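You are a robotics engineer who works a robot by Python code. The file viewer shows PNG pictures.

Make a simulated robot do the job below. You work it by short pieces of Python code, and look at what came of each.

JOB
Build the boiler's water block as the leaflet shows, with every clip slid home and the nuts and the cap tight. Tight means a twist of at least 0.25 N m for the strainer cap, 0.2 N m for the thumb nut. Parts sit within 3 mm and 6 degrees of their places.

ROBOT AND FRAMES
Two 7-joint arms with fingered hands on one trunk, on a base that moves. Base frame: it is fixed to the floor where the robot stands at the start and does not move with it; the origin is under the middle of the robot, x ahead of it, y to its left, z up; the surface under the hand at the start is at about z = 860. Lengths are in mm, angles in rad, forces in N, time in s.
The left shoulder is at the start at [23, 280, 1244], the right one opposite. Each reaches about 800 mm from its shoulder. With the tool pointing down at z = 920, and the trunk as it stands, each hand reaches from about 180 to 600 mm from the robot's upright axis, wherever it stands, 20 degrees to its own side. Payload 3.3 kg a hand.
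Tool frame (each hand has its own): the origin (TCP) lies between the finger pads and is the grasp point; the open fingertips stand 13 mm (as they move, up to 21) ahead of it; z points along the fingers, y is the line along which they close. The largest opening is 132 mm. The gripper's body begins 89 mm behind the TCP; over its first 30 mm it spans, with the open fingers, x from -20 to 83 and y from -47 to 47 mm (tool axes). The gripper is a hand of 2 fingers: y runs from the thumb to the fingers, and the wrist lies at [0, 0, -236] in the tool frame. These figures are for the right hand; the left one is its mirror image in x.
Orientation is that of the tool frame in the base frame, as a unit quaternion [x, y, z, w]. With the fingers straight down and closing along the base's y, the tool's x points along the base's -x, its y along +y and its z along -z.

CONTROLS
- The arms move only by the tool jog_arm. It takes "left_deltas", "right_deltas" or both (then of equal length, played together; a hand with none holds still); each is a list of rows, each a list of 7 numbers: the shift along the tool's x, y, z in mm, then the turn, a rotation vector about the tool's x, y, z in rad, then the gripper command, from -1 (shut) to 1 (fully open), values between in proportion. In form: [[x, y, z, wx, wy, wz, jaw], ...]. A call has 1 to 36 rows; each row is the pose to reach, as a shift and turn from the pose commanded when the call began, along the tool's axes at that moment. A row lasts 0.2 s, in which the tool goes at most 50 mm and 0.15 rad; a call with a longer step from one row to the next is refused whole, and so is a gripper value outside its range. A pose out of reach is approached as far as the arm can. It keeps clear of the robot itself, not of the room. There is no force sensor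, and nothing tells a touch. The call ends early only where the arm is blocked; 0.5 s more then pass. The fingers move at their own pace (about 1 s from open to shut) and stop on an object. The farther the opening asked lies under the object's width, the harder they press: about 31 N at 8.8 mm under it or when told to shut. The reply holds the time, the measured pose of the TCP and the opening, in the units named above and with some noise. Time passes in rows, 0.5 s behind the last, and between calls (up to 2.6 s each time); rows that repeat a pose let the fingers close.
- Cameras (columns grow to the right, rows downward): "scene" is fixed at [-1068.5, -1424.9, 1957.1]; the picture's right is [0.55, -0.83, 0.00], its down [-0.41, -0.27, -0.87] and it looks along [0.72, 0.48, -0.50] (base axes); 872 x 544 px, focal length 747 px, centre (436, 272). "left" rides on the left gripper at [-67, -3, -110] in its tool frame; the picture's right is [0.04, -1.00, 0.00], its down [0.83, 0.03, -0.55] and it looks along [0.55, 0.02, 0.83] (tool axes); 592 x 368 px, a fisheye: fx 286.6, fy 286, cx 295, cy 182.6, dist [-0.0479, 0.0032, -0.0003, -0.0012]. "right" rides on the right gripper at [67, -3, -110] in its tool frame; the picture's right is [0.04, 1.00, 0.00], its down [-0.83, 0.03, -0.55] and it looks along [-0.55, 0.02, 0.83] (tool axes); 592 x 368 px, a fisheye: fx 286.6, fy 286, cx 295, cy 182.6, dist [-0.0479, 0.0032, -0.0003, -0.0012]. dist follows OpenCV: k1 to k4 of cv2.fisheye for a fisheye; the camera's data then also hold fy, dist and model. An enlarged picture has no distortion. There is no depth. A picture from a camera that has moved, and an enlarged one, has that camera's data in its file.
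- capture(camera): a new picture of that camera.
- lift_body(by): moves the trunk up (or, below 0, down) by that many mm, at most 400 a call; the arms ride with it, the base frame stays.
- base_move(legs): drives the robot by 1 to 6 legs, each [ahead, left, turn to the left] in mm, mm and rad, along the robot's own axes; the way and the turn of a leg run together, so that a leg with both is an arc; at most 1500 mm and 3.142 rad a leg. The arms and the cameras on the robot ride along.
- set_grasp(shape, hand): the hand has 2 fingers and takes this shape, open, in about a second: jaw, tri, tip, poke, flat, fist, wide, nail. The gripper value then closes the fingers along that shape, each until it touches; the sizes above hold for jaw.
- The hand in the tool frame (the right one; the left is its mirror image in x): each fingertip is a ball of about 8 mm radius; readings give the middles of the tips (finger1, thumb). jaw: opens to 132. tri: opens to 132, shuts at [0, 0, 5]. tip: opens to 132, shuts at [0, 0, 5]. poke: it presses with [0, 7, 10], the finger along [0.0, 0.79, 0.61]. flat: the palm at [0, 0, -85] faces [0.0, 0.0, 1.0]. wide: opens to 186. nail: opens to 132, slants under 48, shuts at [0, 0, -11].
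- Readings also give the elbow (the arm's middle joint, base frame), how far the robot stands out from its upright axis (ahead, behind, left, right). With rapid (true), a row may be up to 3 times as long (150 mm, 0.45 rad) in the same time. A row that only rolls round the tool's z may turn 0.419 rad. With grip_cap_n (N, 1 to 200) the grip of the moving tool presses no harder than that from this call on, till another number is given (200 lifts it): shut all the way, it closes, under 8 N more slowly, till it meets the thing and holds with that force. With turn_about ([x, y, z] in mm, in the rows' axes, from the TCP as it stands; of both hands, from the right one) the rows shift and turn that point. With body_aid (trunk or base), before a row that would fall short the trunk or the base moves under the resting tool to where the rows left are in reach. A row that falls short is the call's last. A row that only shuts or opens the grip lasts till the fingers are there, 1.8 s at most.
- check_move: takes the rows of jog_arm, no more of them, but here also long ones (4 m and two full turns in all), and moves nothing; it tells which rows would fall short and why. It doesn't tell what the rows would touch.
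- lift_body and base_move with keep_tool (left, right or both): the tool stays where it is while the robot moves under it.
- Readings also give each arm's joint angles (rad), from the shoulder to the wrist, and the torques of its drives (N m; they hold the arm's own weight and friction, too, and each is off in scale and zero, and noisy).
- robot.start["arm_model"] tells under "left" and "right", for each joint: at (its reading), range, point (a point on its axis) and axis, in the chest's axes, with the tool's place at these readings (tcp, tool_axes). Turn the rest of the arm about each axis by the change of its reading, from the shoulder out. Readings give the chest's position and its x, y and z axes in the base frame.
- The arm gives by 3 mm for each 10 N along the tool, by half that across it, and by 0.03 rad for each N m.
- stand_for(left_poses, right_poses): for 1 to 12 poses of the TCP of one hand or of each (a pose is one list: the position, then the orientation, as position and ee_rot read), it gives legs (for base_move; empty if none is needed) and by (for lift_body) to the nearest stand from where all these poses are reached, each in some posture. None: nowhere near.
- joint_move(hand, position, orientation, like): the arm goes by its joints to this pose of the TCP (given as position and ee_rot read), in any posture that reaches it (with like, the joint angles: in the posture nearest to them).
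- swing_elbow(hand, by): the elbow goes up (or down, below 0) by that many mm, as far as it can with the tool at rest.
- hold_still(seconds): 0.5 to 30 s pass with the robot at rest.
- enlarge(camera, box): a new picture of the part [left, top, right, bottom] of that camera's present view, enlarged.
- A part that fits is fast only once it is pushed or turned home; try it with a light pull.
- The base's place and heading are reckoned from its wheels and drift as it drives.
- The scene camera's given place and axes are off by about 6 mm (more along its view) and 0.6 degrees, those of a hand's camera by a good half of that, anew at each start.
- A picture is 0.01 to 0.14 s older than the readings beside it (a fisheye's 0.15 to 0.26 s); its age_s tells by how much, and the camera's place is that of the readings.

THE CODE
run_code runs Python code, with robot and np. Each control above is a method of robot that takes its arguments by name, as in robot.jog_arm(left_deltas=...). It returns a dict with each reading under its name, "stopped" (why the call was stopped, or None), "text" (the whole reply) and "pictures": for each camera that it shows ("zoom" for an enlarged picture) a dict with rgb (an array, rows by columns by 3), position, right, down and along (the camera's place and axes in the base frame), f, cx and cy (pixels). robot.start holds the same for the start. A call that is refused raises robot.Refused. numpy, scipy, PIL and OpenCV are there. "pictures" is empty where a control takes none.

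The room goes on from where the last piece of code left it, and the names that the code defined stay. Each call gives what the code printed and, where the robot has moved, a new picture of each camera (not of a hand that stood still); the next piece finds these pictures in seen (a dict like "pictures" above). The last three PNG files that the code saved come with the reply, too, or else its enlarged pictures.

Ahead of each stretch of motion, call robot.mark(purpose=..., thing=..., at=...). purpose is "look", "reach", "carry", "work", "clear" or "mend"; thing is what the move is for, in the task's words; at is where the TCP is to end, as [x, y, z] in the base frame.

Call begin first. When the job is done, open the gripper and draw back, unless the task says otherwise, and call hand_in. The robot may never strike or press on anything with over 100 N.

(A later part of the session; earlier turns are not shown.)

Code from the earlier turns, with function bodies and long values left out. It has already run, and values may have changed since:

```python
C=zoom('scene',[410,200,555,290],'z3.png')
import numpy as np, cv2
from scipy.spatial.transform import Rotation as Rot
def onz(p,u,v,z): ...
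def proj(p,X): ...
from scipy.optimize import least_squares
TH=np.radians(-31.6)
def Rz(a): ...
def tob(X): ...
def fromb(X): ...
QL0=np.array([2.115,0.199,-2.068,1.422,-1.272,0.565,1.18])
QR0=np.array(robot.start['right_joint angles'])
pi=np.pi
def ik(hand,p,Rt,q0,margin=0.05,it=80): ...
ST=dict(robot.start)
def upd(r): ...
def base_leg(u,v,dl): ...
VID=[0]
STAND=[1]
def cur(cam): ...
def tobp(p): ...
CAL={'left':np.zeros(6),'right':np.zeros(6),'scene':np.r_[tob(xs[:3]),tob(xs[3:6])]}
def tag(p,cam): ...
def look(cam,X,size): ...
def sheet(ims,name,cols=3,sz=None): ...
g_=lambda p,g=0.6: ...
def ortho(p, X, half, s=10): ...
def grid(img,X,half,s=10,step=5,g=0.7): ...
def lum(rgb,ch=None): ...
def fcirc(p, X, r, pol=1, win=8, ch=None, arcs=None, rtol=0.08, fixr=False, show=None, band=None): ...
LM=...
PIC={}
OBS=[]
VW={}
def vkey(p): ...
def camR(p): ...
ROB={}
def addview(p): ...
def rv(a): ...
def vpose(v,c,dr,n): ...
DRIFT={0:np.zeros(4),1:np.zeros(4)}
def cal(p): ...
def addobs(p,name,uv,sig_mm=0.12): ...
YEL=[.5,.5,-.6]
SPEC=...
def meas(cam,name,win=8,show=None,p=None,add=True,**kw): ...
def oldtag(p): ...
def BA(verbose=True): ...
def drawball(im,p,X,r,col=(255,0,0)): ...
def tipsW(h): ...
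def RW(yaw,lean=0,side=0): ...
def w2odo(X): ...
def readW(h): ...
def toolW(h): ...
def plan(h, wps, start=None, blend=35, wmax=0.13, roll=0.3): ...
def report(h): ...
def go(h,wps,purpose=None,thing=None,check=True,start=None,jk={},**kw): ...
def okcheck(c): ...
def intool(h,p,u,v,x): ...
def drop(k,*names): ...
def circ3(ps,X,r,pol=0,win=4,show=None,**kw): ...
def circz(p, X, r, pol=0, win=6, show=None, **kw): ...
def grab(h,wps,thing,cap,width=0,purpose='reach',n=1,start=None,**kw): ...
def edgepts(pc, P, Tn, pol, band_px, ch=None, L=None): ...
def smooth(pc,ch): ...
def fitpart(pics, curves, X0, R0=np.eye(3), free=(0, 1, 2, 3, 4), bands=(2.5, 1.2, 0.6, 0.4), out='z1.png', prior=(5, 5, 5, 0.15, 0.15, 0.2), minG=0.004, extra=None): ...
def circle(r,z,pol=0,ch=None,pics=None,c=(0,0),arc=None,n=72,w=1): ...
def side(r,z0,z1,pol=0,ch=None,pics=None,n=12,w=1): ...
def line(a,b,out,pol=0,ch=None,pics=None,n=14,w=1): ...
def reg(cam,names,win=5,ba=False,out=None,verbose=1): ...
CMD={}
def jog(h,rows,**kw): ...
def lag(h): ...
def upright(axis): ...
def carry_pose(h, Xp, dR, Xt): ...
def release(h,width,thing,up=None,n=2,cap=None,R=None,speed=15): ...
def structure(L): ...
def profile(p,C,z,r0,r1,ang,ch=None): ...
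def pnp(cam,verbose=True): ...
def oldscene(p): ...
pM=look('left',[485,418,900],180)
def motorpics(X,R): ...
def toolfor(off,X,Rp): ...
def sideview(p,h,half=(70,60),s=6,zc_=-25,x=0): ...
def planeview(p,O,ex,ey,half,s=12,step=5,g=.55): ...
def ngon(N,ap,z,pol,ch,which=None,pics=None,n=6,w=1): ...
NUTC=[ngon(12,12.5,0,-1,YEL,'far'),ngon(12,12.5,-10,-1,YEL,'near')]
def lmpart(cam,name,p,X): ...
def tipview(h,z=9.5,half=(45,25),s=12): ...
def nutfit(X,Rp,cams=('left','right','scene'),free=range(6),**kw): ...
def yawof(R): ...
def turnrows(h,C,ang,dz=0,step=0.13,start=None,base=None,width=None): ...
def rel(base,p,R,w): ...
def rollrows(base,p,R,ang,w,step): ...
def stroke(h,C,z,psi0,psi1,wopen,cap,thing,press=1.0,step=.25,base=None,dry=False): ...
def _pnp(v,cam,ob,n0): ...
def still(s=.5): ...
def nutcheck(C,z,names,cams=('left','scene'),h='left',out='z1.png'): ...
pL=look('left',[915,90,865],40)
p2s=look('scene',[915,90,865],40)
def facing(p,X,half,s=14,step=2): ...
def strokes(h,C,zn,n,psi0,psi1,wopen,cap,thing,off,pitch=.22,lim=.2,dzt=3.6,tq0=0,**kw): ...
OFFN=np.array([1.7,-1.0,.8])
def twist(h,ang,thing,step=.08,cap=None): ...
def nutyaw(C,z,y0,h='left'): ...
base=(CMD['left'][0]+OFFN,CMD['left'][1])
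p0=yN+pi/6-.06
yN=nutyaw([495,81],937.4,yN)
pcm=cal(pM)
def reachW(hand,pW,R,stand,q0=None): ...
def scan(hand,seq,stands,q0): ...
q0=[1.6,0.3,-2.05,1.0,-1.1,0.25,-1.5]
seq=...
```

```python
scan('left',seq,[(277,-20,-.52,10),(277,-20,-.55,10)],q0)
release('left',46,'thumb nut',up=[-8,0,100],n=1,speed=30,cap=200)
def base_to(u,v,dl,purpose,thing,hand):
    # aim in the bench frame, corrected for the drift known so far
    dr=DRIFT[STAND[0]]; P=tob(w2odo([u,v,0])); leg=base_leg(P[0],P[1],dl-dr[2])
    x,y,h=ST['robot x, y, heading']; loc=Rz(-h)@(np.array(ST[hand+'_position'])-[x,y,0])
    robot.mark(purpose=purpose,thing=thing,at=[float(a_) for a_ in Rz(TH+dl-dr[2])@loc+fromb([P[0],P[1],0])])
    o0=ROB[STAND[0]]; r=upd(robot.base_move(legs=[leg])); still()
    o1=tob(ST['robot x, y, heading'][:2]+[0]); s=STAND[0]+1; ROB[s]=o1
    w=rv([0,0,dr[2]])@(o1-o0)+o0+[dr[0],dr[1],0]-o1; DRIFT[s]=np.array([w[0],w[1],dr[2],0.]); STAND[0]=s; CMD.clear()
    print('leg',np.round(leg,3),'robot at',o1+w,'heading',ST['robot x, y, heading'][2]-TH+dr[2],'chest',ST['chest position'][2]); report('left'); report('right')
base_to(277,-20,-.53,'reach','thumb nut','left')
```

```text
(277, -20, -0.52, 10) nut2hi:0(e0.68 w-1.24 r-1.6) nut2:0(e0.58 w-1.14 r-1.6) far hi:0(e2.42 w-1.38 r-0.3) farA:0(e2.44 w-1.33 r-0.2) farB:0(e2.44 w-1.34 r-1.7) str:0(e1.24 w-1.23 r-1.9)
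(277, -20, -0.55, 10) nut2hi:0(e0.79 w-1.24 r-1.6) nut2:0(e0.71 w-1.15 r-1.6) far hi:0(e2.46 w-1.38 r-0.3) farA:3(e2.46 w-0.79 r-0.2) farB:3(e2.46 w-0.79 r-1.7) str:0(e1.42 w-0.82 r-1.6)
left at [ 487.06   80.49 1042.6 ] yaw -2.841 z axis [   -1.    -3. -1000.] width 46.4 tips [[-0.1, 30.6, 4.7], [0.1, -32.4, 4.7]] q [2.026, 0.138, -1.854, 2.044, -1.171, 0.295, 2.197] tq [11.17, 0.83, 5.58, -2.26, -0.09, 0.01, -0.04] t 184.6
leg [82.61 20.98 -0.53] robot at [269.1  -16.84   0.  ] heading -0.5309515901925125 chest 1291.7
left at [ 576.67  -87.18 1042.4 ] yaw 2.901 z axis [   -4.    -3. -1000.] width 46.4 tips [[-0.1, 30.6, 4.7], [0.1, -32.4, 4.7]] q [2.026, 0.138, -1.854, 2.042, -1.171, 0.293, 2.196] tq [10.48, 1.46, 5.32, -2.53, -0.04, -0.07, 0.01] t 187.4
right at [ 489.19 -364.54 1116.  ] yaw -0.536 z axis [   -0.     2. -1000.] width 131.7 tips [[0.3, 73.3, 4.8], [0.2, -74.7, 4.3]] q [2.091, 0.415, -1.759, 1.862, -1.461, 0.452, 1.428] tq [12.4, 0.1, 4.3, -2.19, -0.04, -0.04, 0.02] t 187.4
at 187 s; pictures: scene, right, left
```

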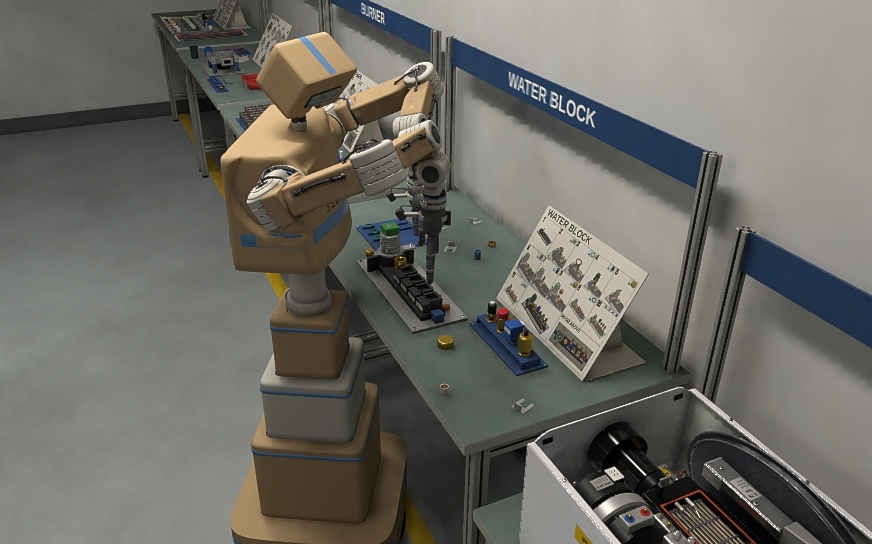

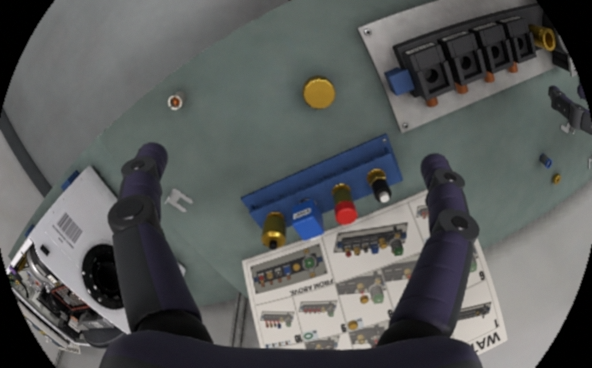

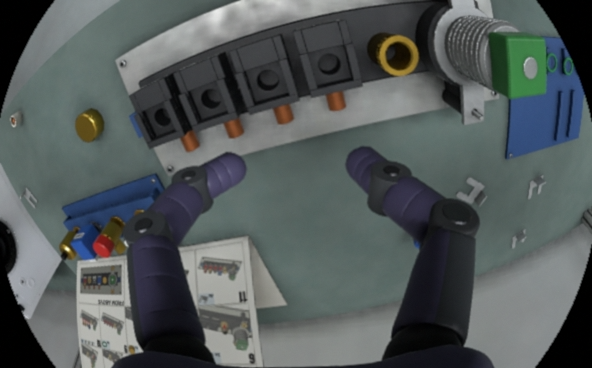

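```python
def restand(spec,win=12):
    s=STAND[0]; sh=[]
    for cam,names in spec.items():
        for nme in names:
            try:
                X,r,q=meas(cam,nme,win=win,show=sh); good=q<0.08 and abs(r-SPEC[nme]['r'])<max(.35,.04*SPEC[nme]['r'])
                print(cam,nme,(X-LM[nme])[:2],'r%.2f q%.2f'%(r,q),'' if good else 'DROPPED',end=' | ')
                if not good: drop((cam,VID[0]),nme)
            except Exception as ex: print(nme,'fail',end=' | ')
    ob=[o for o in OBS if o[0][0]!='scene' and VW[o[0]]['stand']==s]
    def f(x):
        out=[]
        for o in ob:
            pos,R=vpose(VW[o[0]],CAL[o[0][0]],np.r_[x,0],np.zeros(6)); P=(np.array(LM[o[1]])-pos)@R; out.append((P/np.linalg.norm(P)-o[2])*200)
        return np.concatenate(out)
    so=least_squares(f,DRIFT[s][:3],x_scale=[1,1,.003],loss='soft_l1'); DRIFT[s]=np.r_[so.x,0]; print('\ndrift',DRIFT[s]*[1,1,1000,1],'rms',np.sqrt(np.mean(so.fun**2)).round(2))
    for cam in spec: pnp(cam)
    sheet(sh,'z1.png',6)
restand({'left':['sNR','sFR','brass','b1','b2','tS2'],'right':['sNR','sFR','rS1','b3','b4']})
def robotW():
    dr=DRIFT[STAND[0]]; o=ROB[STAND[0]]; p=rv([0,0,dr[2]])@(tob(ST['robot x, y, heading'][:2]+[0])-o)+o+[dr[0],dr[1],0]
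    return (p[0],p[1],ST['robot x, y, heading'][2]-TH+dr[2],ST['chest position'][2]-1243)
sW=robotW(); print(sW)
scan('left',seq,[sW,sW[:3]+(0,),sW[:3]+(-40,)],q0)
for n,p_,y in seq:
    t,R=toolW('left'); print(n,robot.check_move(left_deltas=[rel((t,R),p_,RW(y),46)])['text'][:330])
```

```text
left sNR [-2.25 -2.93] r2.40 q0.00  | left sFR [-1.4  -4.52] r2.35 q0.00  | left brass [ 0.78 -2.21] r17.09 q0.05  | left b1 [ 0.18 -2.54] r9.70 q0.05  | left b2 [-0.31 -2.79] r9.73 q0.05  | left tS2 [ 3.37 -3.47] r1.52 q0.03  | right sNR [-2.97 -1.3 ] r2.35 q0.01  | right sFR [-2.91 -2.79] r2.30 q0.00  | right rS1 [-3.34 -2.88] r1.54 q0.00  | right b3 [-1.85 -1.96] r9.53 q0.06  | right b4 [-2.51 -2.03] r9.59 q0.05  | 
drift [-1.33 -1.59 25.57  0.  ] rms 0.24
pnp left [ 0.31 -0.08 -1.19  1.48  1.27 -1.86] {'sNR': 0.2, 'sFR': 0.2, 'brass': 0.1, 'b1': 0.3, 'b2': 0.2, 'tS2': 0.1}
pnp right [ 0.39  0.03 -0.1  -0.45 -0.02 -1.68] {'sNR': 0.1, 'sFR': 0.2, 'rS1': 0.1, 'b3': 0.3, 'b4': 0.4}
(np.float64(268.66500060262575), np.float64(-17.939445859460513), np.float64(-0.518901042697444), 48.700000000000045)
(np.float64(268.66500060262575), np.float64(-17.939445859460513), np.float64(-0.518901042697444), 48.700000000000045) nut2hi:0(e0.43 w-1.12 r-1.6) nut2:0(e0.35 w-0.91 r-1.5) far hi:0(e2.34 w-1.40 r-0.4) farA:0(e2.34 w-1.35 r-0.3) farB:0(e2.34 w-1.33 r-1.8) str:0(e1.07 w-1.19 r-2.0)
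(np.float64(268.66500060262575), np.float64(-17.939445859460513), np.float64(-0.518901042697444), 0) nut2hi:0(e0.53 w-1.24 r-1.7) nut2:0(e0.45 w-1.12 r-1.6) far hi:0(e2.38 w-1.39 r-0.3) farA:0(e2.42 w-1.33 r-0.2) farB:0(e2.42 w-1.33 r-1.7) str:0(e1.19 w-1.24 r-1.9)
(np.float64(268.66500060262575), np.float64(-17.939445859460513), np.float64(-0.518901042697444), -40) nut2hi:0(e0.54 w-1.32 r-1.7) nut2:0(e0.51 w-1.24 r-1.7) far hi:0(e2.38 w-1.38 r-0.3) farA:0(e2.45 w-1.32 r-0.2) farB:0(e2.45 w-1.32 r-1.7) str:0(e1.25 w-1.27 r-1.9)
nut2hi every row is in reach
left fingertips at the last pose, as now bent (base frame): [[817.0, -387.0, 916.0], [825.0, -449.0, 917.0]]
nut2 every row is in reach
left fingertips at the last pose, as now bent (base frame): [[817.0, -387.0, 872.0], [825.0, -449.0, 873.0]]
far hi every row is in reach
left fingertips at the last pose, as now bent (base frame): [[586.0, -247.0, 986.0], [594.0, -309.0, 986.0]]
farA every row is in reach
left fingertips at the last pose, as now bent (base frame): [[570.0, -237.0, 938.0], [580.0, -299.0, 938.0]]
farB left hand would fall short: row 1 (row 1: joint 5, 7 at its end (1 is at the shoulder); short by 133.0 mm and 1.745 rad; another posture of the arm reaches the last pose; with body_aid the robot looks for a place from which the rows are in reach)
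left fingertips at the last pose, as now bent (base frame): [[605.0, -260.0, 938.0]
str every row is in reach
left fingertips at the last pose, as now bent (base frame): [[736.0, -394.0, 881.0], [702.0, -447.0, 881.0]]
at 187 s; pictures: scene, z1.png
```

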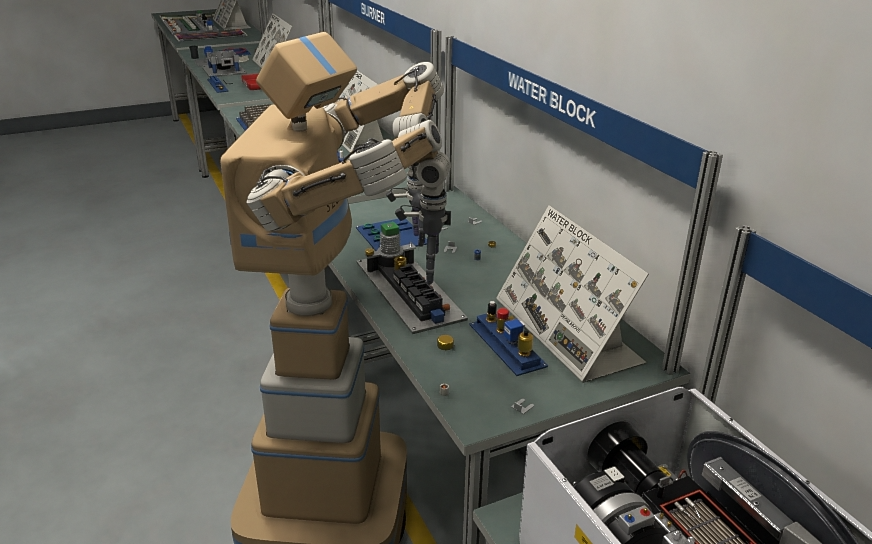

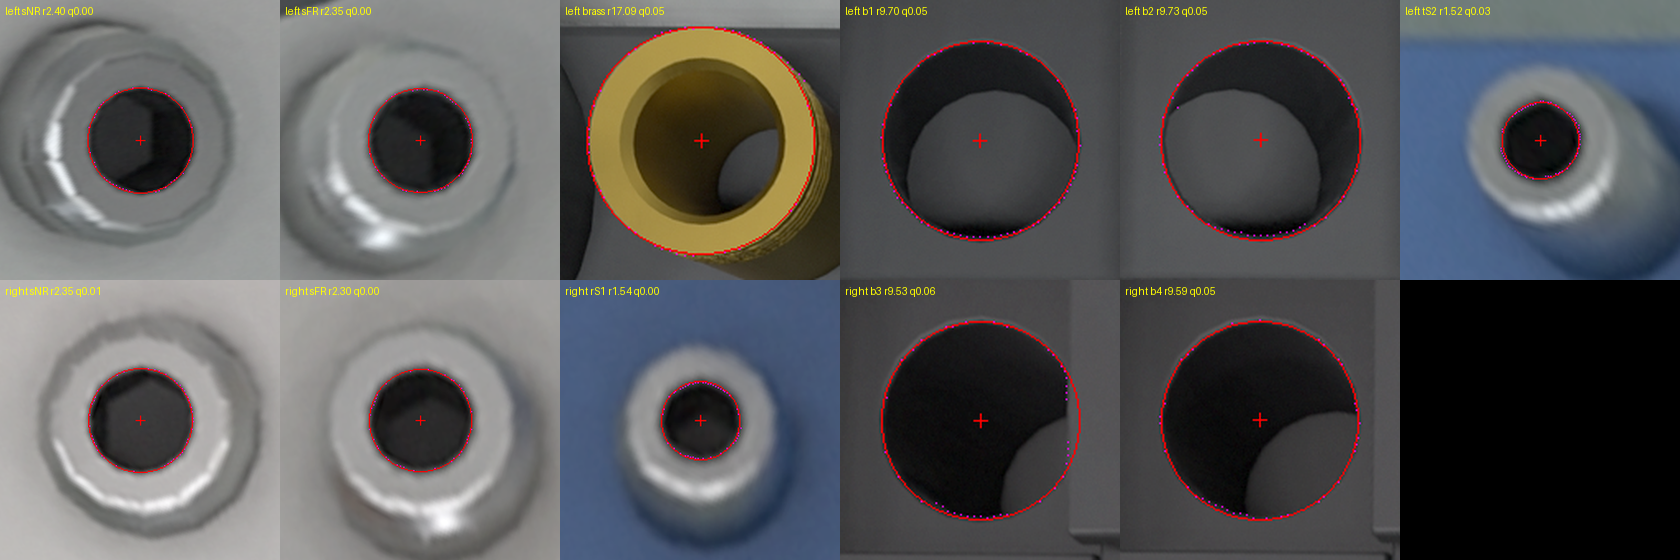

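```python
K=('E',)
for cam,nme,X,sz in (('left','s1',[555,-50,915],85),('left','s2',[555,-104,915],85),('left','brassin',[561,6,915],60),('left','nut2',[914.7,89.3,866],50),('left','clip1',[785,130,862],80),('left','clip2',[810,270,862],80),('left','clip3',[940,270,862],80),
   ('right','turb',[452,-522,868],50),('right','cap',[539,-347,868],70),('right','clip4',[585,-645,862],80),('right','f1',[681,-331,910],90),('right','f2',[681,-386,910],90),('right','f3',[681,-444,910],90),('right','f4',[681,-499,910],90),('right','str',[831,32,872],50),('right','nut2',[914.7,89.3,866],50)):
    PIC['E',cam,nme]=look(cam,X,sz)
sheet([PIC['E','right',k] for k in('turb','cap','clip4','f1','f2','f3')],'z2.png',3)
best=None
ps=[pL,p2s,PIC['E','left','nut2']]
for y in(0,.13,.26,.39):
    Xq,Rq=fitpart(ps,NUTC,[914.7,89.3,871.4],Rz(y),free=(0,1,2,5),bands=(1.5,1,.6,.4))
```

```text
part at [914.39  89.31 871.08] axis [   0.    0. 1000.] yaw 0.041 sd [ 0.16  0.05  0.07 19.68] n 138 med res 0.45
part at [914.38  89.32 871.1 ] axis [   0.    0. 1000.] yaw 0.101 sd [ 0.2   0.05  0.08 21.07] n 132 med res 0.48
part at [914.39  89.36 871.09] axis [   0.    0. 1000.] yaw 0.094 sd [ 0.2   0.05  0.08 22.37] n 126 med res 0.46
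part at [914.31  89.3  871.12] axis [   0.    0. 1000.] yaw 0.560 sd [ 0.2   0.05  0.08 20.76] n 132 med res 0.47
at 187 s; pictures: z2.png, z1.png
```

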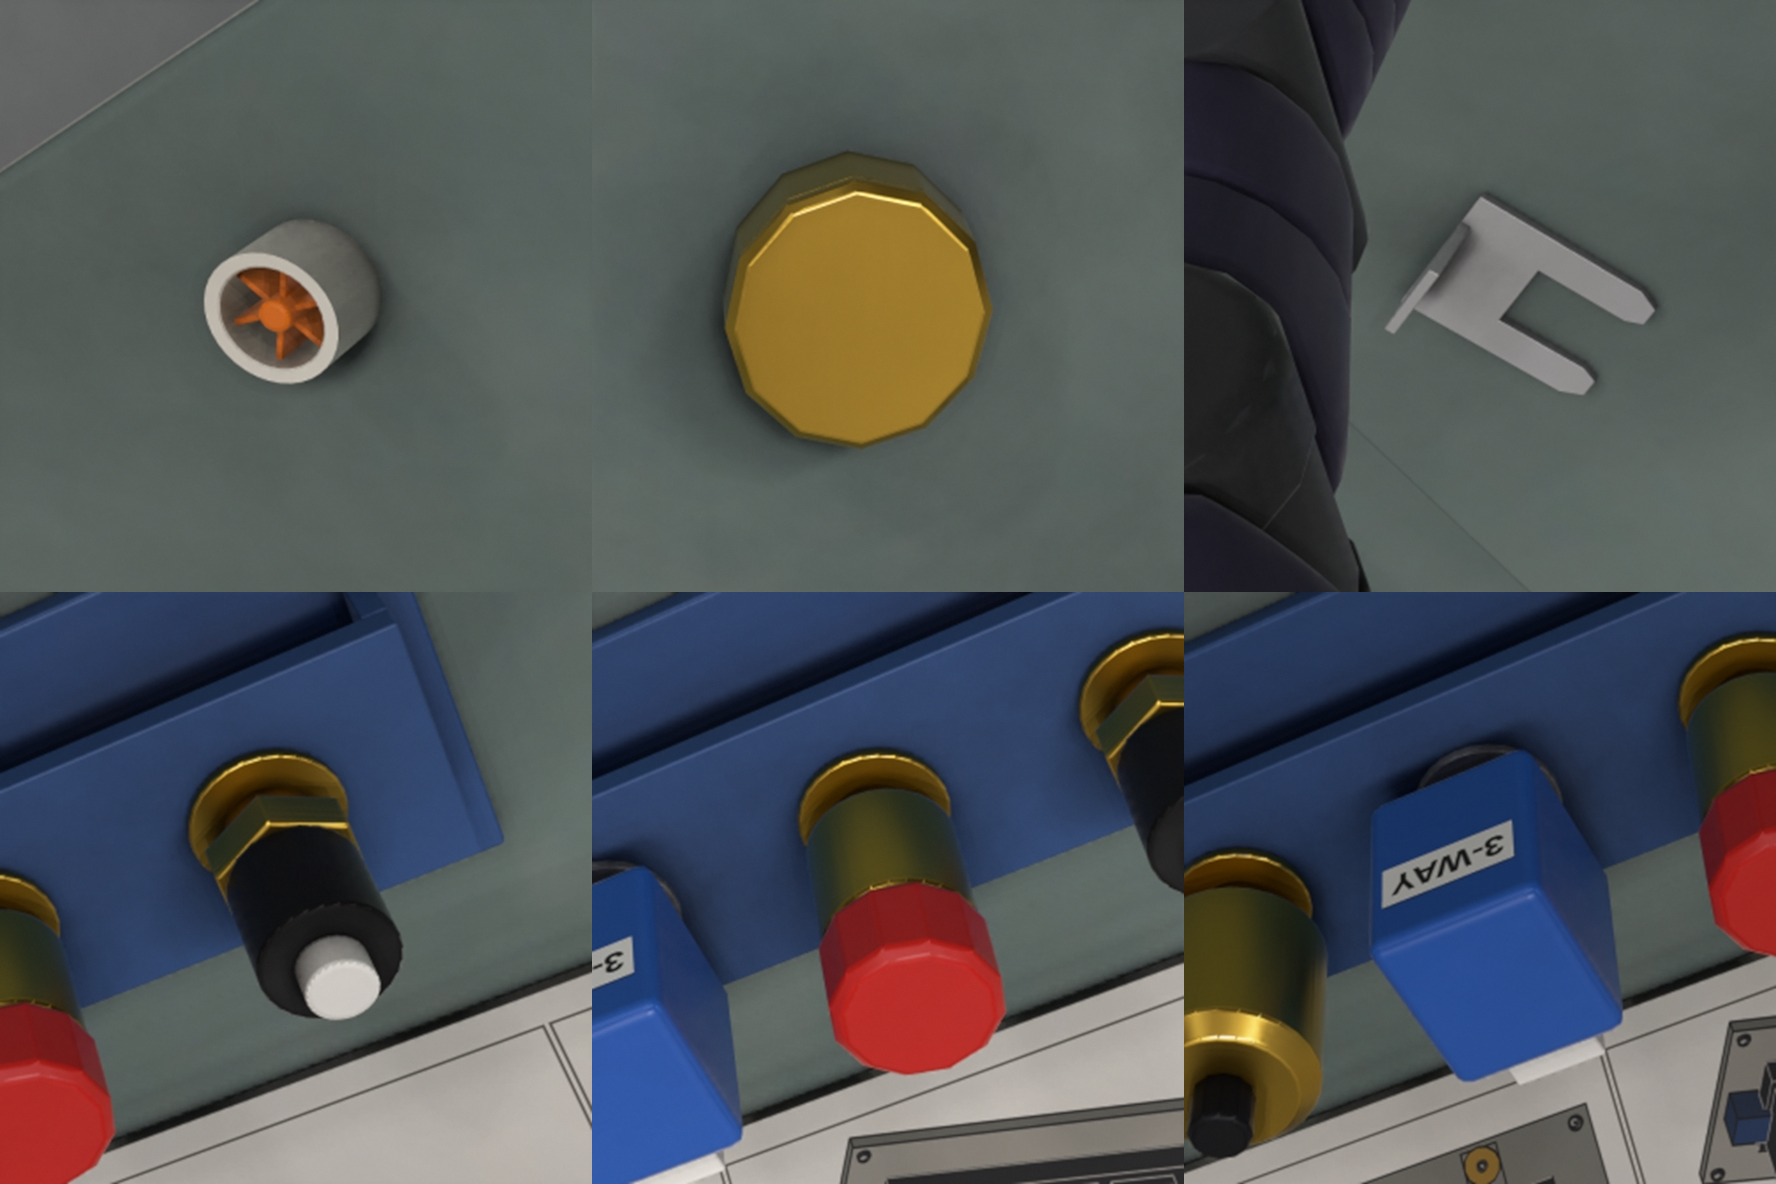

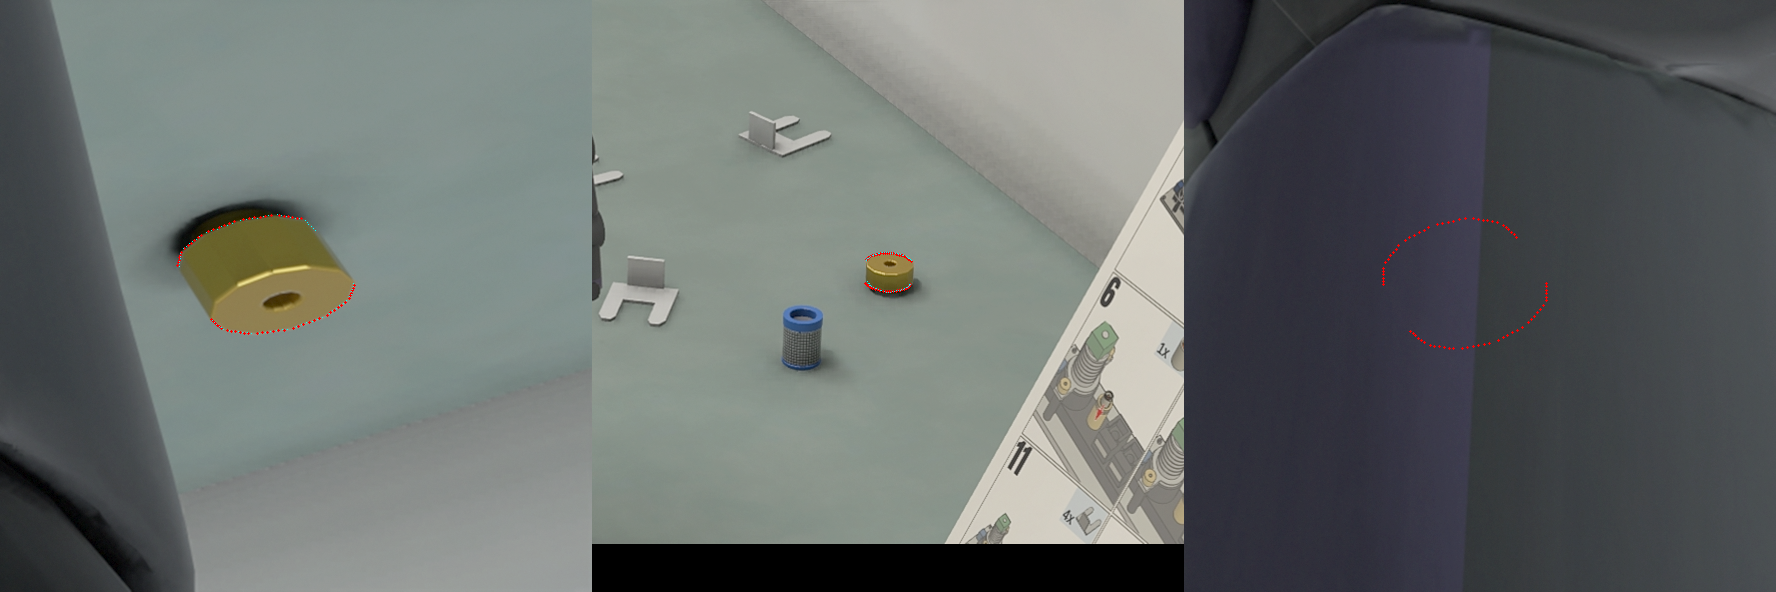

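```python
Cs=cal(oldscene(C))
print(onz(Cs,400,22,857.6),onz(Cs,680,243,857.6)); pcl=cal(pL); print(onz(pcl,200,489,857.6),onz(pcl,590,368,857.6))
sh=[]
print('strainer',circ3([PIC['E','right','str'],oldscene(C)],[831,32,888],10.3,-1,ch=[-.6,-.2,1],show=sh))
sheet(sh+[PIC['E','right','str']],'z1.png',3,sz=400)
```

```text
[1028.51  410.51  857.6 ] [1029.58   86.66  857.6 ]
[1026.88   41.67  857.6 ] [1026.27  124.98  857.6 ]
strainer (array([831.65,  32.54, 885.46]), [10.33, 10.71], [0.26, 0.26])
at 187 s; pictures: z1.png
```

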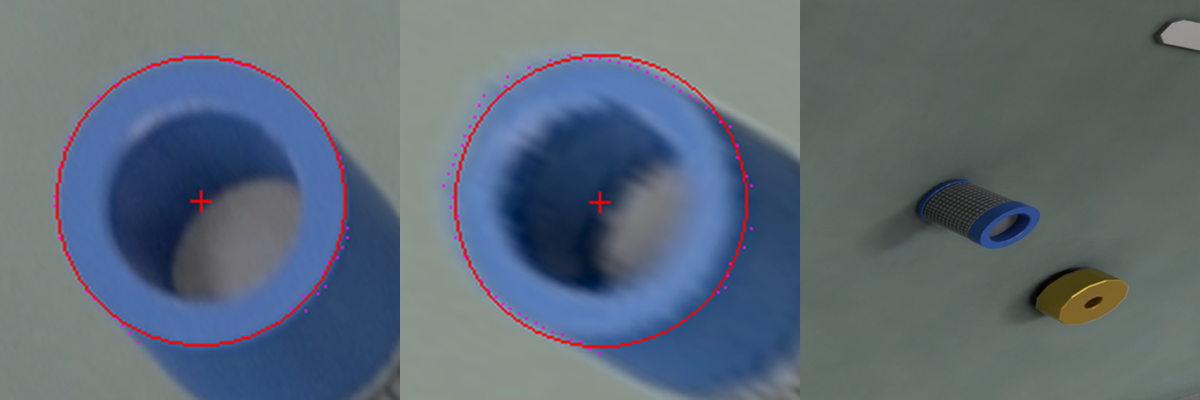

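```python
LM['nut2']=np.array([914.4,89.3,871.2]); LM['str']=np.array([831.65,32.54,885.5]); BLU=[-.6,-.2,1]; SPEC['str']=dict(r=10.35,pol=-1,ch=BLU,rtol=.03)
addobs(PIC['E','right','str'],'str',proj(cal(PIC['E','right','str']),LM['str']))
go('left',[([914.4,89.3,912],RW(.6),44,38)],'reach','thumb nut')
still()
pN2=look('left',LM['nut2'],45); X2,R2=fitpart([pN2],NUTC,LM['nut2'],Rz(.07),free=(0,1,2,5),out='z2.png'); lmpart('left','nut2',pN2,X2)
reg('left',['str','tS2']); lag('left')
```

```text
20 rows; aim [914.4  89.3 912. ]
left at [913.31  90.3  914.2 ] yaw 0.599 z axis [    2.     1. -1000.] width 44.9 tips [[-0.1, 30.6, 4.7], [0.1, -30.7, 5.2]] q [1.592, 0.44, -2.269, 0.709, -1.082, 0.513, -1.621] tq [15.13, -0.34, 3.02, -2.98, -0.02, -0.05, -0.06] t 192.5
part at [913.1   88.23 871.5 ] axis [   0.    0. 1000.] yaw 0.063 sd [0.05 0.03 0.12 6.36] n 72 med res 0.21
str [-1.9  -1.24] r10.32 q0.00  | tS2 [-1.76 -0.77] r1.60 q0.03  | 
pnp left [ 1.12  0.88 -0.13  1.57 -1.27  1.01] {'nut2': 0.3, 'str': 0.4, 'tS2': 0.2}
toolW [914.44  91.31 912.57] z [    2.     3. -1000.] read [913.5   90.19 914.3 ]
actual-commanded [0.04 2.01 0.57] [ 3.02 -1.64  0.72]
at 193 s; pictures: scene, left, z2.png
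```

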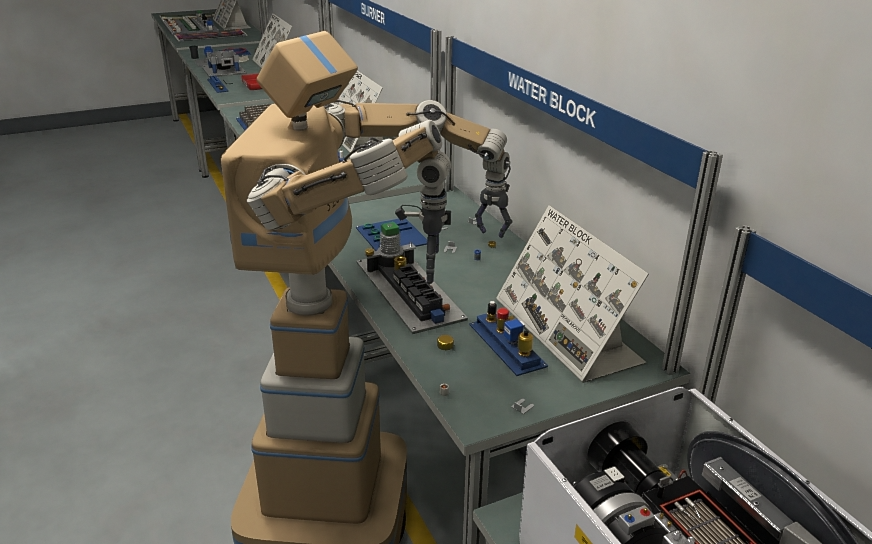

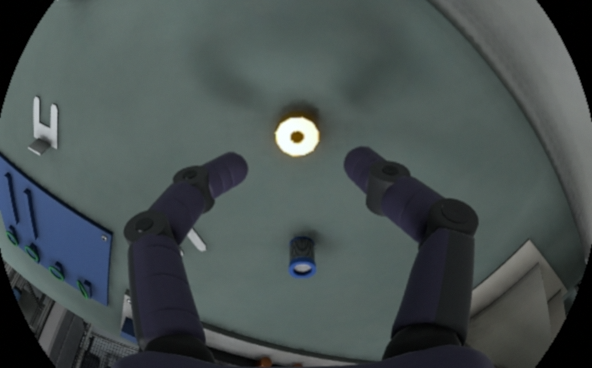

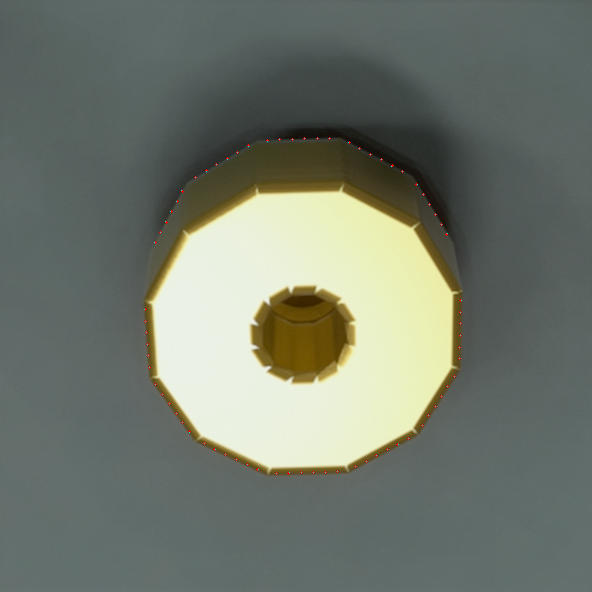

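```python
PIC['E2','clip2']=look('left',[812,268,862],80); PIC['E2','str']=look('left',[831.65,32.54,872],55)
Rt=RW(.063+pi/6)
grab('left',[(np.array([914.4,89.3,875.9])-Rt@[0,-.3,0],Rt,38,12)],'thumb nut',15)
X2,R2=fitpart([look('left',LM['nut2'],45)],NUTC,LM['nut2'],Rz(.063),free=(0,1,2,5),out='z2.png')
t,R=toolW('left'); NOFF=R.T@(X2-t); print(NOFF)
assert 15<ST['left_width']<26
Rt=RW(.73); tgt=np.array([627,81,956.])-Rt@NOFF
go('left',[(t+[-1,0,12],R,None,8),(t+[-40,0,75],R,None,25),(tgt+[25,0,18],Rt,None,38),(tgt,Rt,None,10)],'carry','thumb nut',blend=[4,40,20])
still()
```

```text
7 rows; aim [914.23  89.55 875.9 ]
left at [912.8   86.87 876.9 ] yaw 0.591 z axis [   -1.    -3. -1000.] width 21.7 tips [[-0.5, 18.2, 4.9], [0.2, -18.3, 3.8]] q [1.485, 0.374, -2.323, 0.572, -0.991, 0.574, -1.616] tq [15.53, -0.48, 2.5, -3.34, 0.03, -0.19, -0.02] t 195.6
part at [914.28  87.27 870.53] axis [   0.    0. 1000.] yaw 0.077 sd [0.05 0.04 0.1  7.44] n 67 med res 0.27
[-0.98 -0.66  5.77]
16 rows; aim [625.83  80.84 961.77]
left at [625.24  83.54 963.2 ] yaw 0.725 z axis [   -6.    -5. -1000.] width 21.1 tips [[-0.5, 18.2, 4.9], [0.2, -18.3, 3.8]] q [1.791, 0.738, -1.99, 2.429, -1.264, -0.105, -0.251] tq [9.77, -0.28, 4.86, -0.44, -0.04, -0.07, -0.01] t 199.8
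at 200 s; pictures: scene, left, z2.png
```

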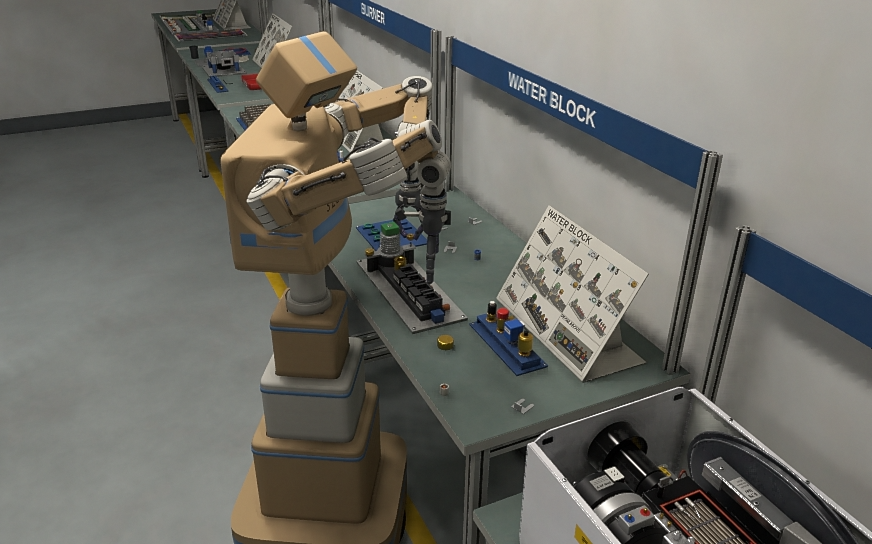

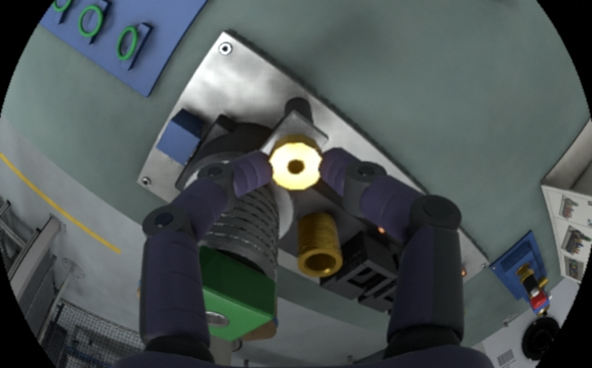

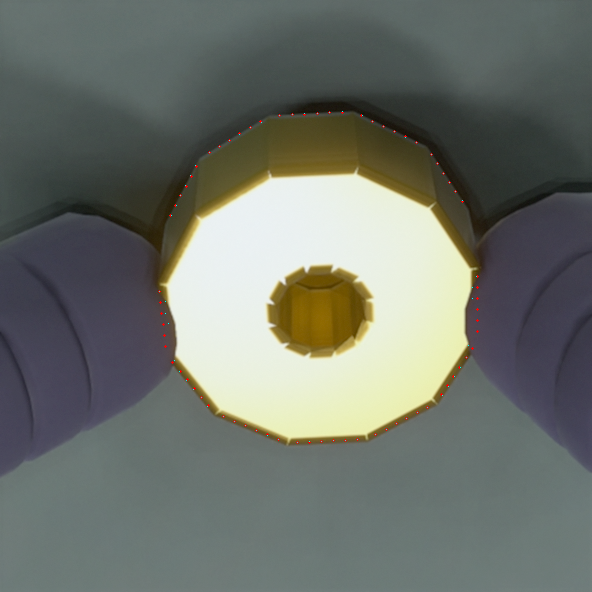

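```python
reg('left',['sFL','sNL','brass','g2']); lag('left')
t,R=toolW('left'); X=t+R@NOFF
Xn2,Rn2=nutfit(X,Rz(yawof(R)),cams=('left','scene')); print(R.T@(Xn2-t))
```

```text
sFL [-0.46 -1.13] r2.40 q0.00  | sNL [-0.45 -1.38] r2.37 q0.04  | brass [-0.14 -1.22] r16.98 q0.06  | g2 [-0.48 -1.11] r14.57 q0.16 DROPPED | 
pnp left [ 0.31  0.91  0.13  0.48 -0.59 -2.01] {'sFL': 0.1, 'sNL': 0.1, 'brass': 0.1}
toolW [627.25  84.78 961.6 ] z [   -3.    -5. -1000.] read [625.11  83.57 963.3 ]
actual-commanded [0.22 2.36 0.14] [-2.92  1.12 -1.59]
part at [627.8   84.55 957.68] axis [-44.  41. 998.] yaw 0.746 sd [ 0.09  0.08  0.08 11.81 13.04 13.31] n 107 med res 0.56
[-0.28 -0.53  3.92]
at 200 s; pictures: z1.png
```

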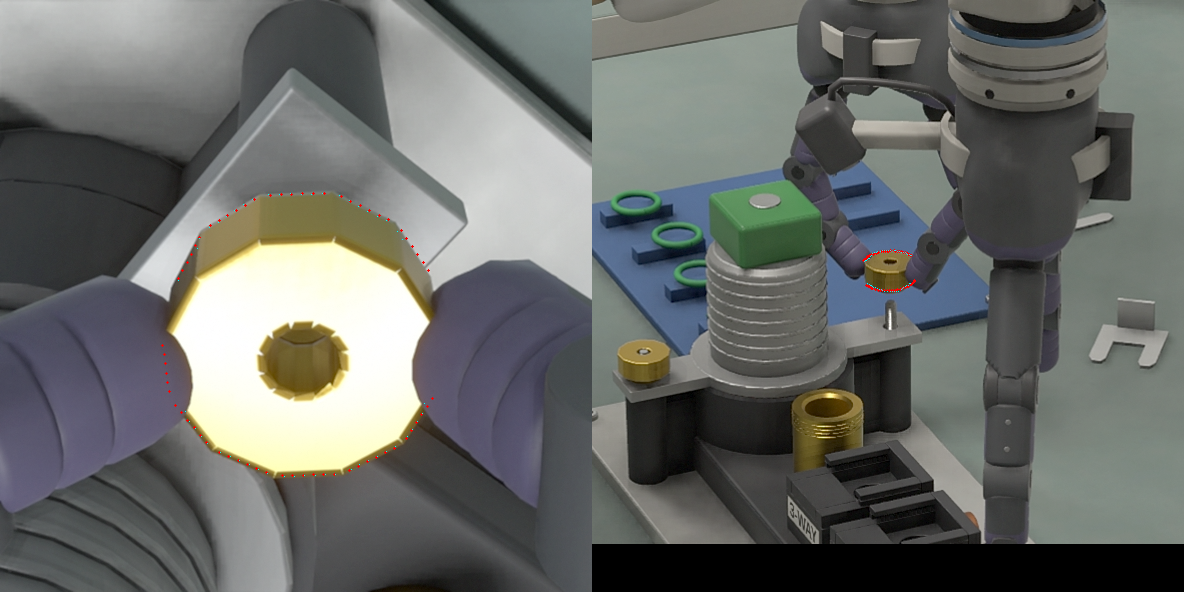

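```python
Xm_=Xn2-7*Rn2[:,2]
p1,R1=carry_pose('left',Xm_,np.eye(3),[627,81,953-7]); p2,_=carry_pose('left',Xm_,np.eye(3),[627,81,947.5-7])
go('left',[(p1,R1,None,2.5),(p2,R1,None,2)],'carry','thumb nut',blend=.7); still()
reg('left',['sFL','sNL','brass']); lag('left')
Xn2,Rn2=nutfit(np.array([627,81,947.5]),Rz(.746),cams=('left','scene')); t,R=toolW('left'); print(R.T@(Xn2-t))
```

```text
8 rows; aim [626.14  81.51 951.4 ]
left at [625.17  79.08 953.  ] yaw 0.725 z axis [   -8.    -3. -1000.] width 21.1 tips [[-0.5, 18.2, 4.9], [0.2, -18.3, 3.8]] q [1.78, 0.709, -2.028, 2.402, -1.23, -0.131, -0.26] tq [9.88, -1.11, 5.4, -0.8, 0.1, -0.52, -0.06] t 201.9
sFL [-1.56 -0.39] r2.41 q0.00  | sNL [-1.52 -0.74] r2.37 q0.03  | brass [-1.26 -0.65] r17.00 q0.05  | 
pnp left [ 1.42  0.15 -0.01  0.65 -0.2  -2.49] {'sFL': 0.2, 'sNL': 0.2, 'brass': 0.1}
toolW [626.75  80.47 951.18] z [   -3.    -3. -1000.] read [625.22  79.   953.1 ]
actual-commanded [ 0.81  1.28 -0.07] [-1.07  1.09 -2.11]
part at [627.74  80.33 947.54] axis [ 45.   8. 999.] yaw 0.719 sd [ 0.11  0.1   0.07 13.18 15.68 13.82] n 108 med res 0.33
[-0.67 -0.76  3.64]
at 202 s; pictures: scene, left, z1.png
```

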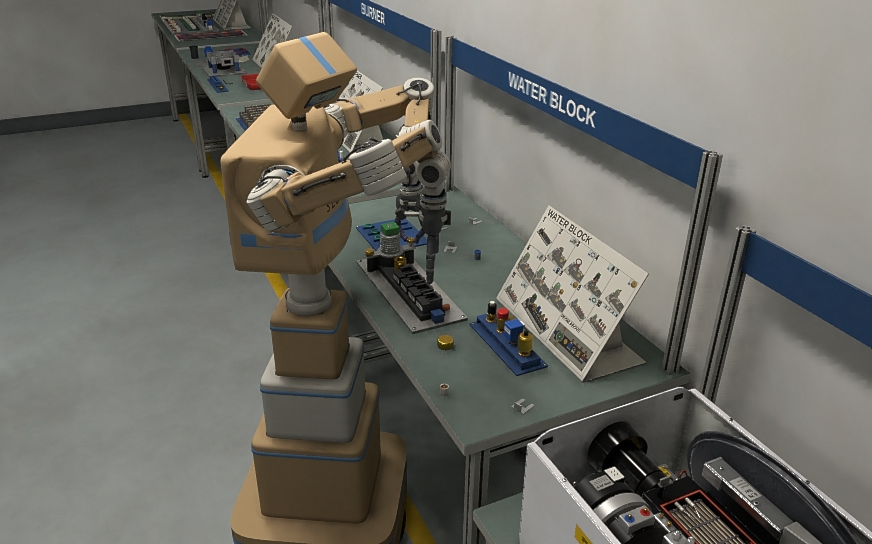

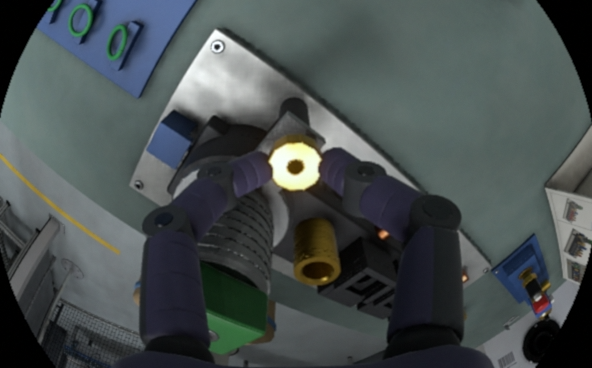

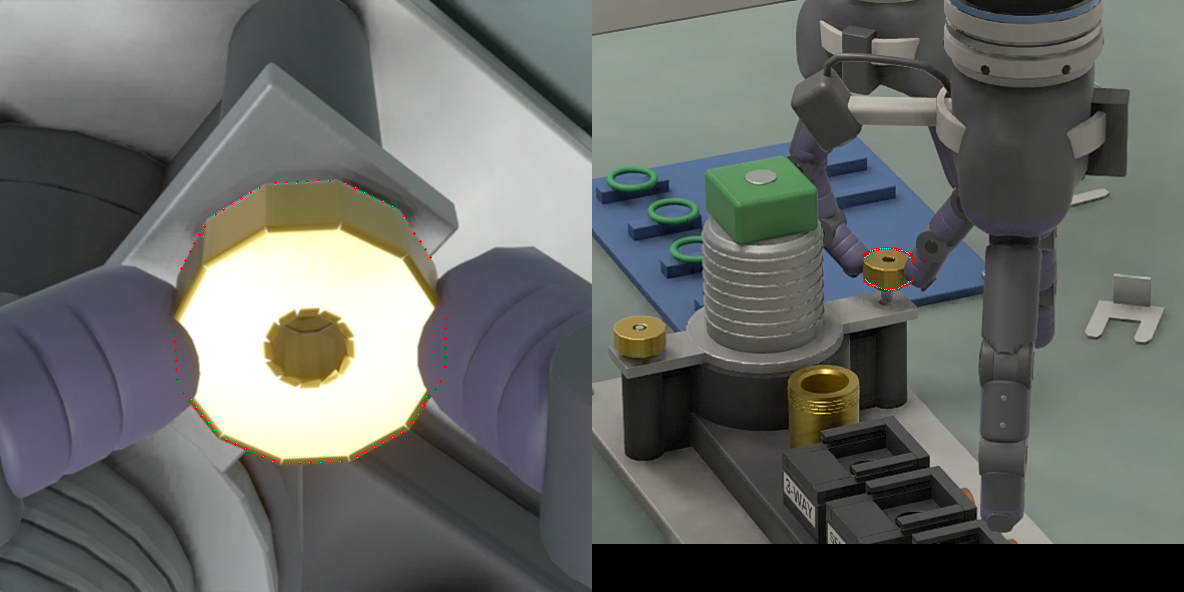

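```python
p1,R1=carry_pose('left',Xn2,np.eye(3),[627.1,80.9,939.6])
go('left',[(p1,R1,None,2.5)],'carry','thumb nut')
t,R=CMD['left']; rows=rollrows((t,R),t,R,np.radians(-43)-yawof(R),0,.22)
assert okcheck(robot.check_move(left_deltas=rows))
robot.mark(purpose='work',thing='thumb nut',at=[float(x) for x in w2odo(t)]); jog('left',rows); report('left')
zn=nutcheck([627,81],941.3,['sFL','brass','b1','b2']); lag('left')
```

```text
5 rows; aim [626.11  81.04 943.24]
left at [624.89  79.14 944.5 ] yaw 0.725 z axis [   -6.    -5. -1000.] width 21.1 tips [[-0.5, 18.2, 4.9], [0.2, -18.3, 3.8]] q [1.758, 0.709, -2.037, 2.389, -1.223, -0.159, -0.272] tq [8.55, -0.87, 4.62, -0.94, -0.16, -0.74, 0.01] t 203.5
left at [626.11  79.1  945.4 ] yaw -0.750 z axis [    4.     2. -1000.] width 21.5 tips [[-0.5, 18.2, 4.9], [0.2, -18.3, 3.8]] q [1.759, 0.7, -2.028, 2.4, -1.239, -0.157, -1.726] tq [9.99, -1.69, 5.45, -1.15, 0.29, -0.99, -0.01] t 205.5
sFL [ 5.67 -0.09] r3.15 q0.12 DROPPED | brass [-1.38 -1.36] r17.02 q0.05  | b1 [-1.72 -1.69] r9.49 q0.05  | b2 [-1.3  -1.66] r9.73 q0.05  | 
pnp left [ 1.01  1.03 -0.08  1.04 -1.91 -1.43] {'brass': 0.7, 'b1': 1.6, 'b2': 0.8}
toolW [627.47  81.08 944.38] z [    7.    -1. -1000.] read [626.03  79.04 945.5 ]
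part at [626.97  81.41 940.21] axis [   0.    0. 1000.] yaw -0.731 sd [ 0.04  0.06  0.11 10.66] n 94 med res 0.65
NUT top 940.21  yaw in hand 0.022  in tool [ 0.61 -0.12  4.16] tq7 -0.05
actual-commanded [2.16 1.32 1.06] [ 0.94 -8.91 -2.49]
at 206 s; pictures: scene, left, z1.png
```

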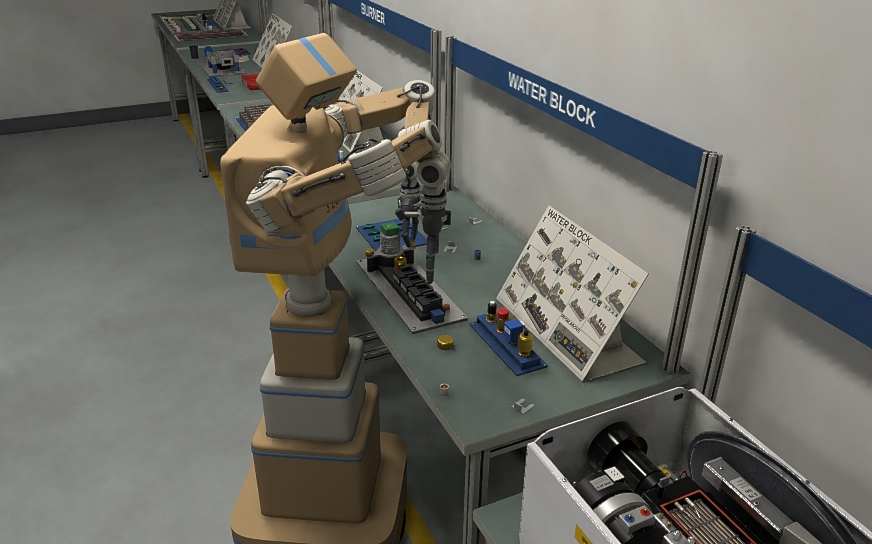

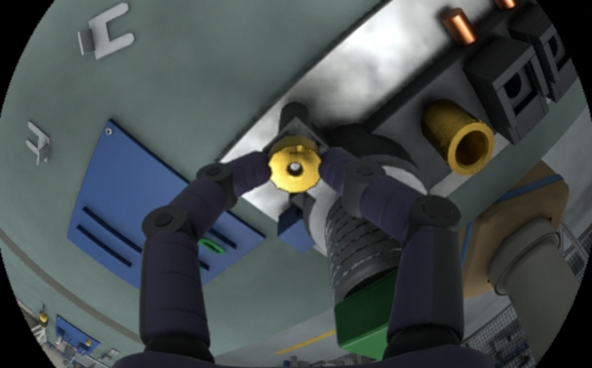

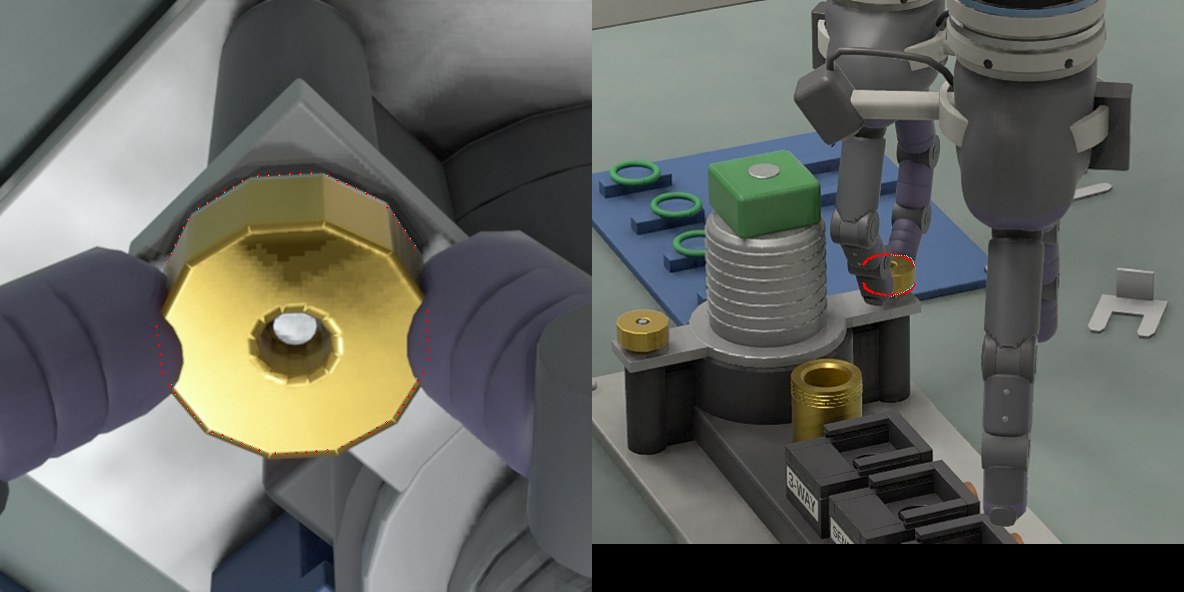

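```python
OFFF=np.array([1.3,1.3,.3])
zn=strokes('left',[627,81],941.1,4,np.radians(44),np.radians(-44),38,20,'thumb nut',OFFF,step=.33,pitch=.245,lim=.17,dzt=4.2,press=.7,tq0=-.03)
zn=nutcheck([627,81],zn,['tS2','brass','b1']); lag('left')
```

```text
17 rows
left at [626.11  79.1  944.9 ] yaw -0.773 z axis [    0.     2. -1000.] width 19.1 tips [[-0.5, 18.2, 4.9], [0.7, -17.4, 3.6]] q [1.744, 0.693, -2.044, 2.382, -1.225, -0.173, -1.759] tq [10.84, -1.54, 5.5, -0.65, 0.46, -0.35, -0.02] t 211.4
17 rows
left at [626.22  78.93 945.6 ] yaw -0.766 z axis [    2.     4. -1000.] width 19.5 tips [[-0.5, 18.2, 4.9], [0.7, -17.4, 3.6]] q [1.756, 0.696, -2.025, 2.396, -1.241, -0.155, -1.742] tq [10.17, -1.68, 5.89, -0.79, 0.42, -0.39, -0.09] t 217.1
17 rows
left at [626.09  79.32 944.9 ] yaw -0.770 z axis [    2.    -0. -1000.] width 21.7 tips [[-0.5, 18.2, 4.9], [0.4, -18.4, 3.9]] q [1.766, 0.696, -2.035, 2.403, -1.234, -0.155, -1.74] tq [10.17, -2.08, 6.09, -0.58, 0.46, -0.3, -0.04] t 222.4
17 rows
left at [624.4   79.89 944.1 ] yaw -0.766 z axis [    0.     4. -1000.] width 21.7 tips [[0.0, 17.5, 4.3], [-0.2, -17.1, 3.9]] q [1.754, 0.693, -2.037, 2.388, -1.23, -0.159, -1.749] tq [10.4, -0.76, 5.58, -1.3, 0.06, -0.84, -0.01] t 227.7
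tS2 [-2.58  0.67] r1.64 q0.02  | brass [-2.91 -0.1 ] r17.00 q0.04  | b1 [-3.29 -0.34] r9.49 q0.06  | 
pnp left [ 2.3  -0.03 -0.49 -0.71 -1.95 -0.43] {'tS2': 0.3, 'brass': 1.5, 'b1': 1.4}
toolW [626.91  80.65 943.2 ] z [    8.     1. -1000.] read [624.4   79.89 944.1 ]
part at [626.54  81.12 939.13] axis [   0.    0. 1000.] yaw -0.670 sd [ 0.05  0.06  0.13 11.19] n 94 med res 0.71
NUT top 939.13  yaw in hand 0.102  in tool [0.61 0.06 4.07] tq7 -0.09
actual-commanded [ 1.21  0.95 -0.36] [ 1.12 -7.9  -4.22]
at 228 s; pictures: scene, z1.png
```

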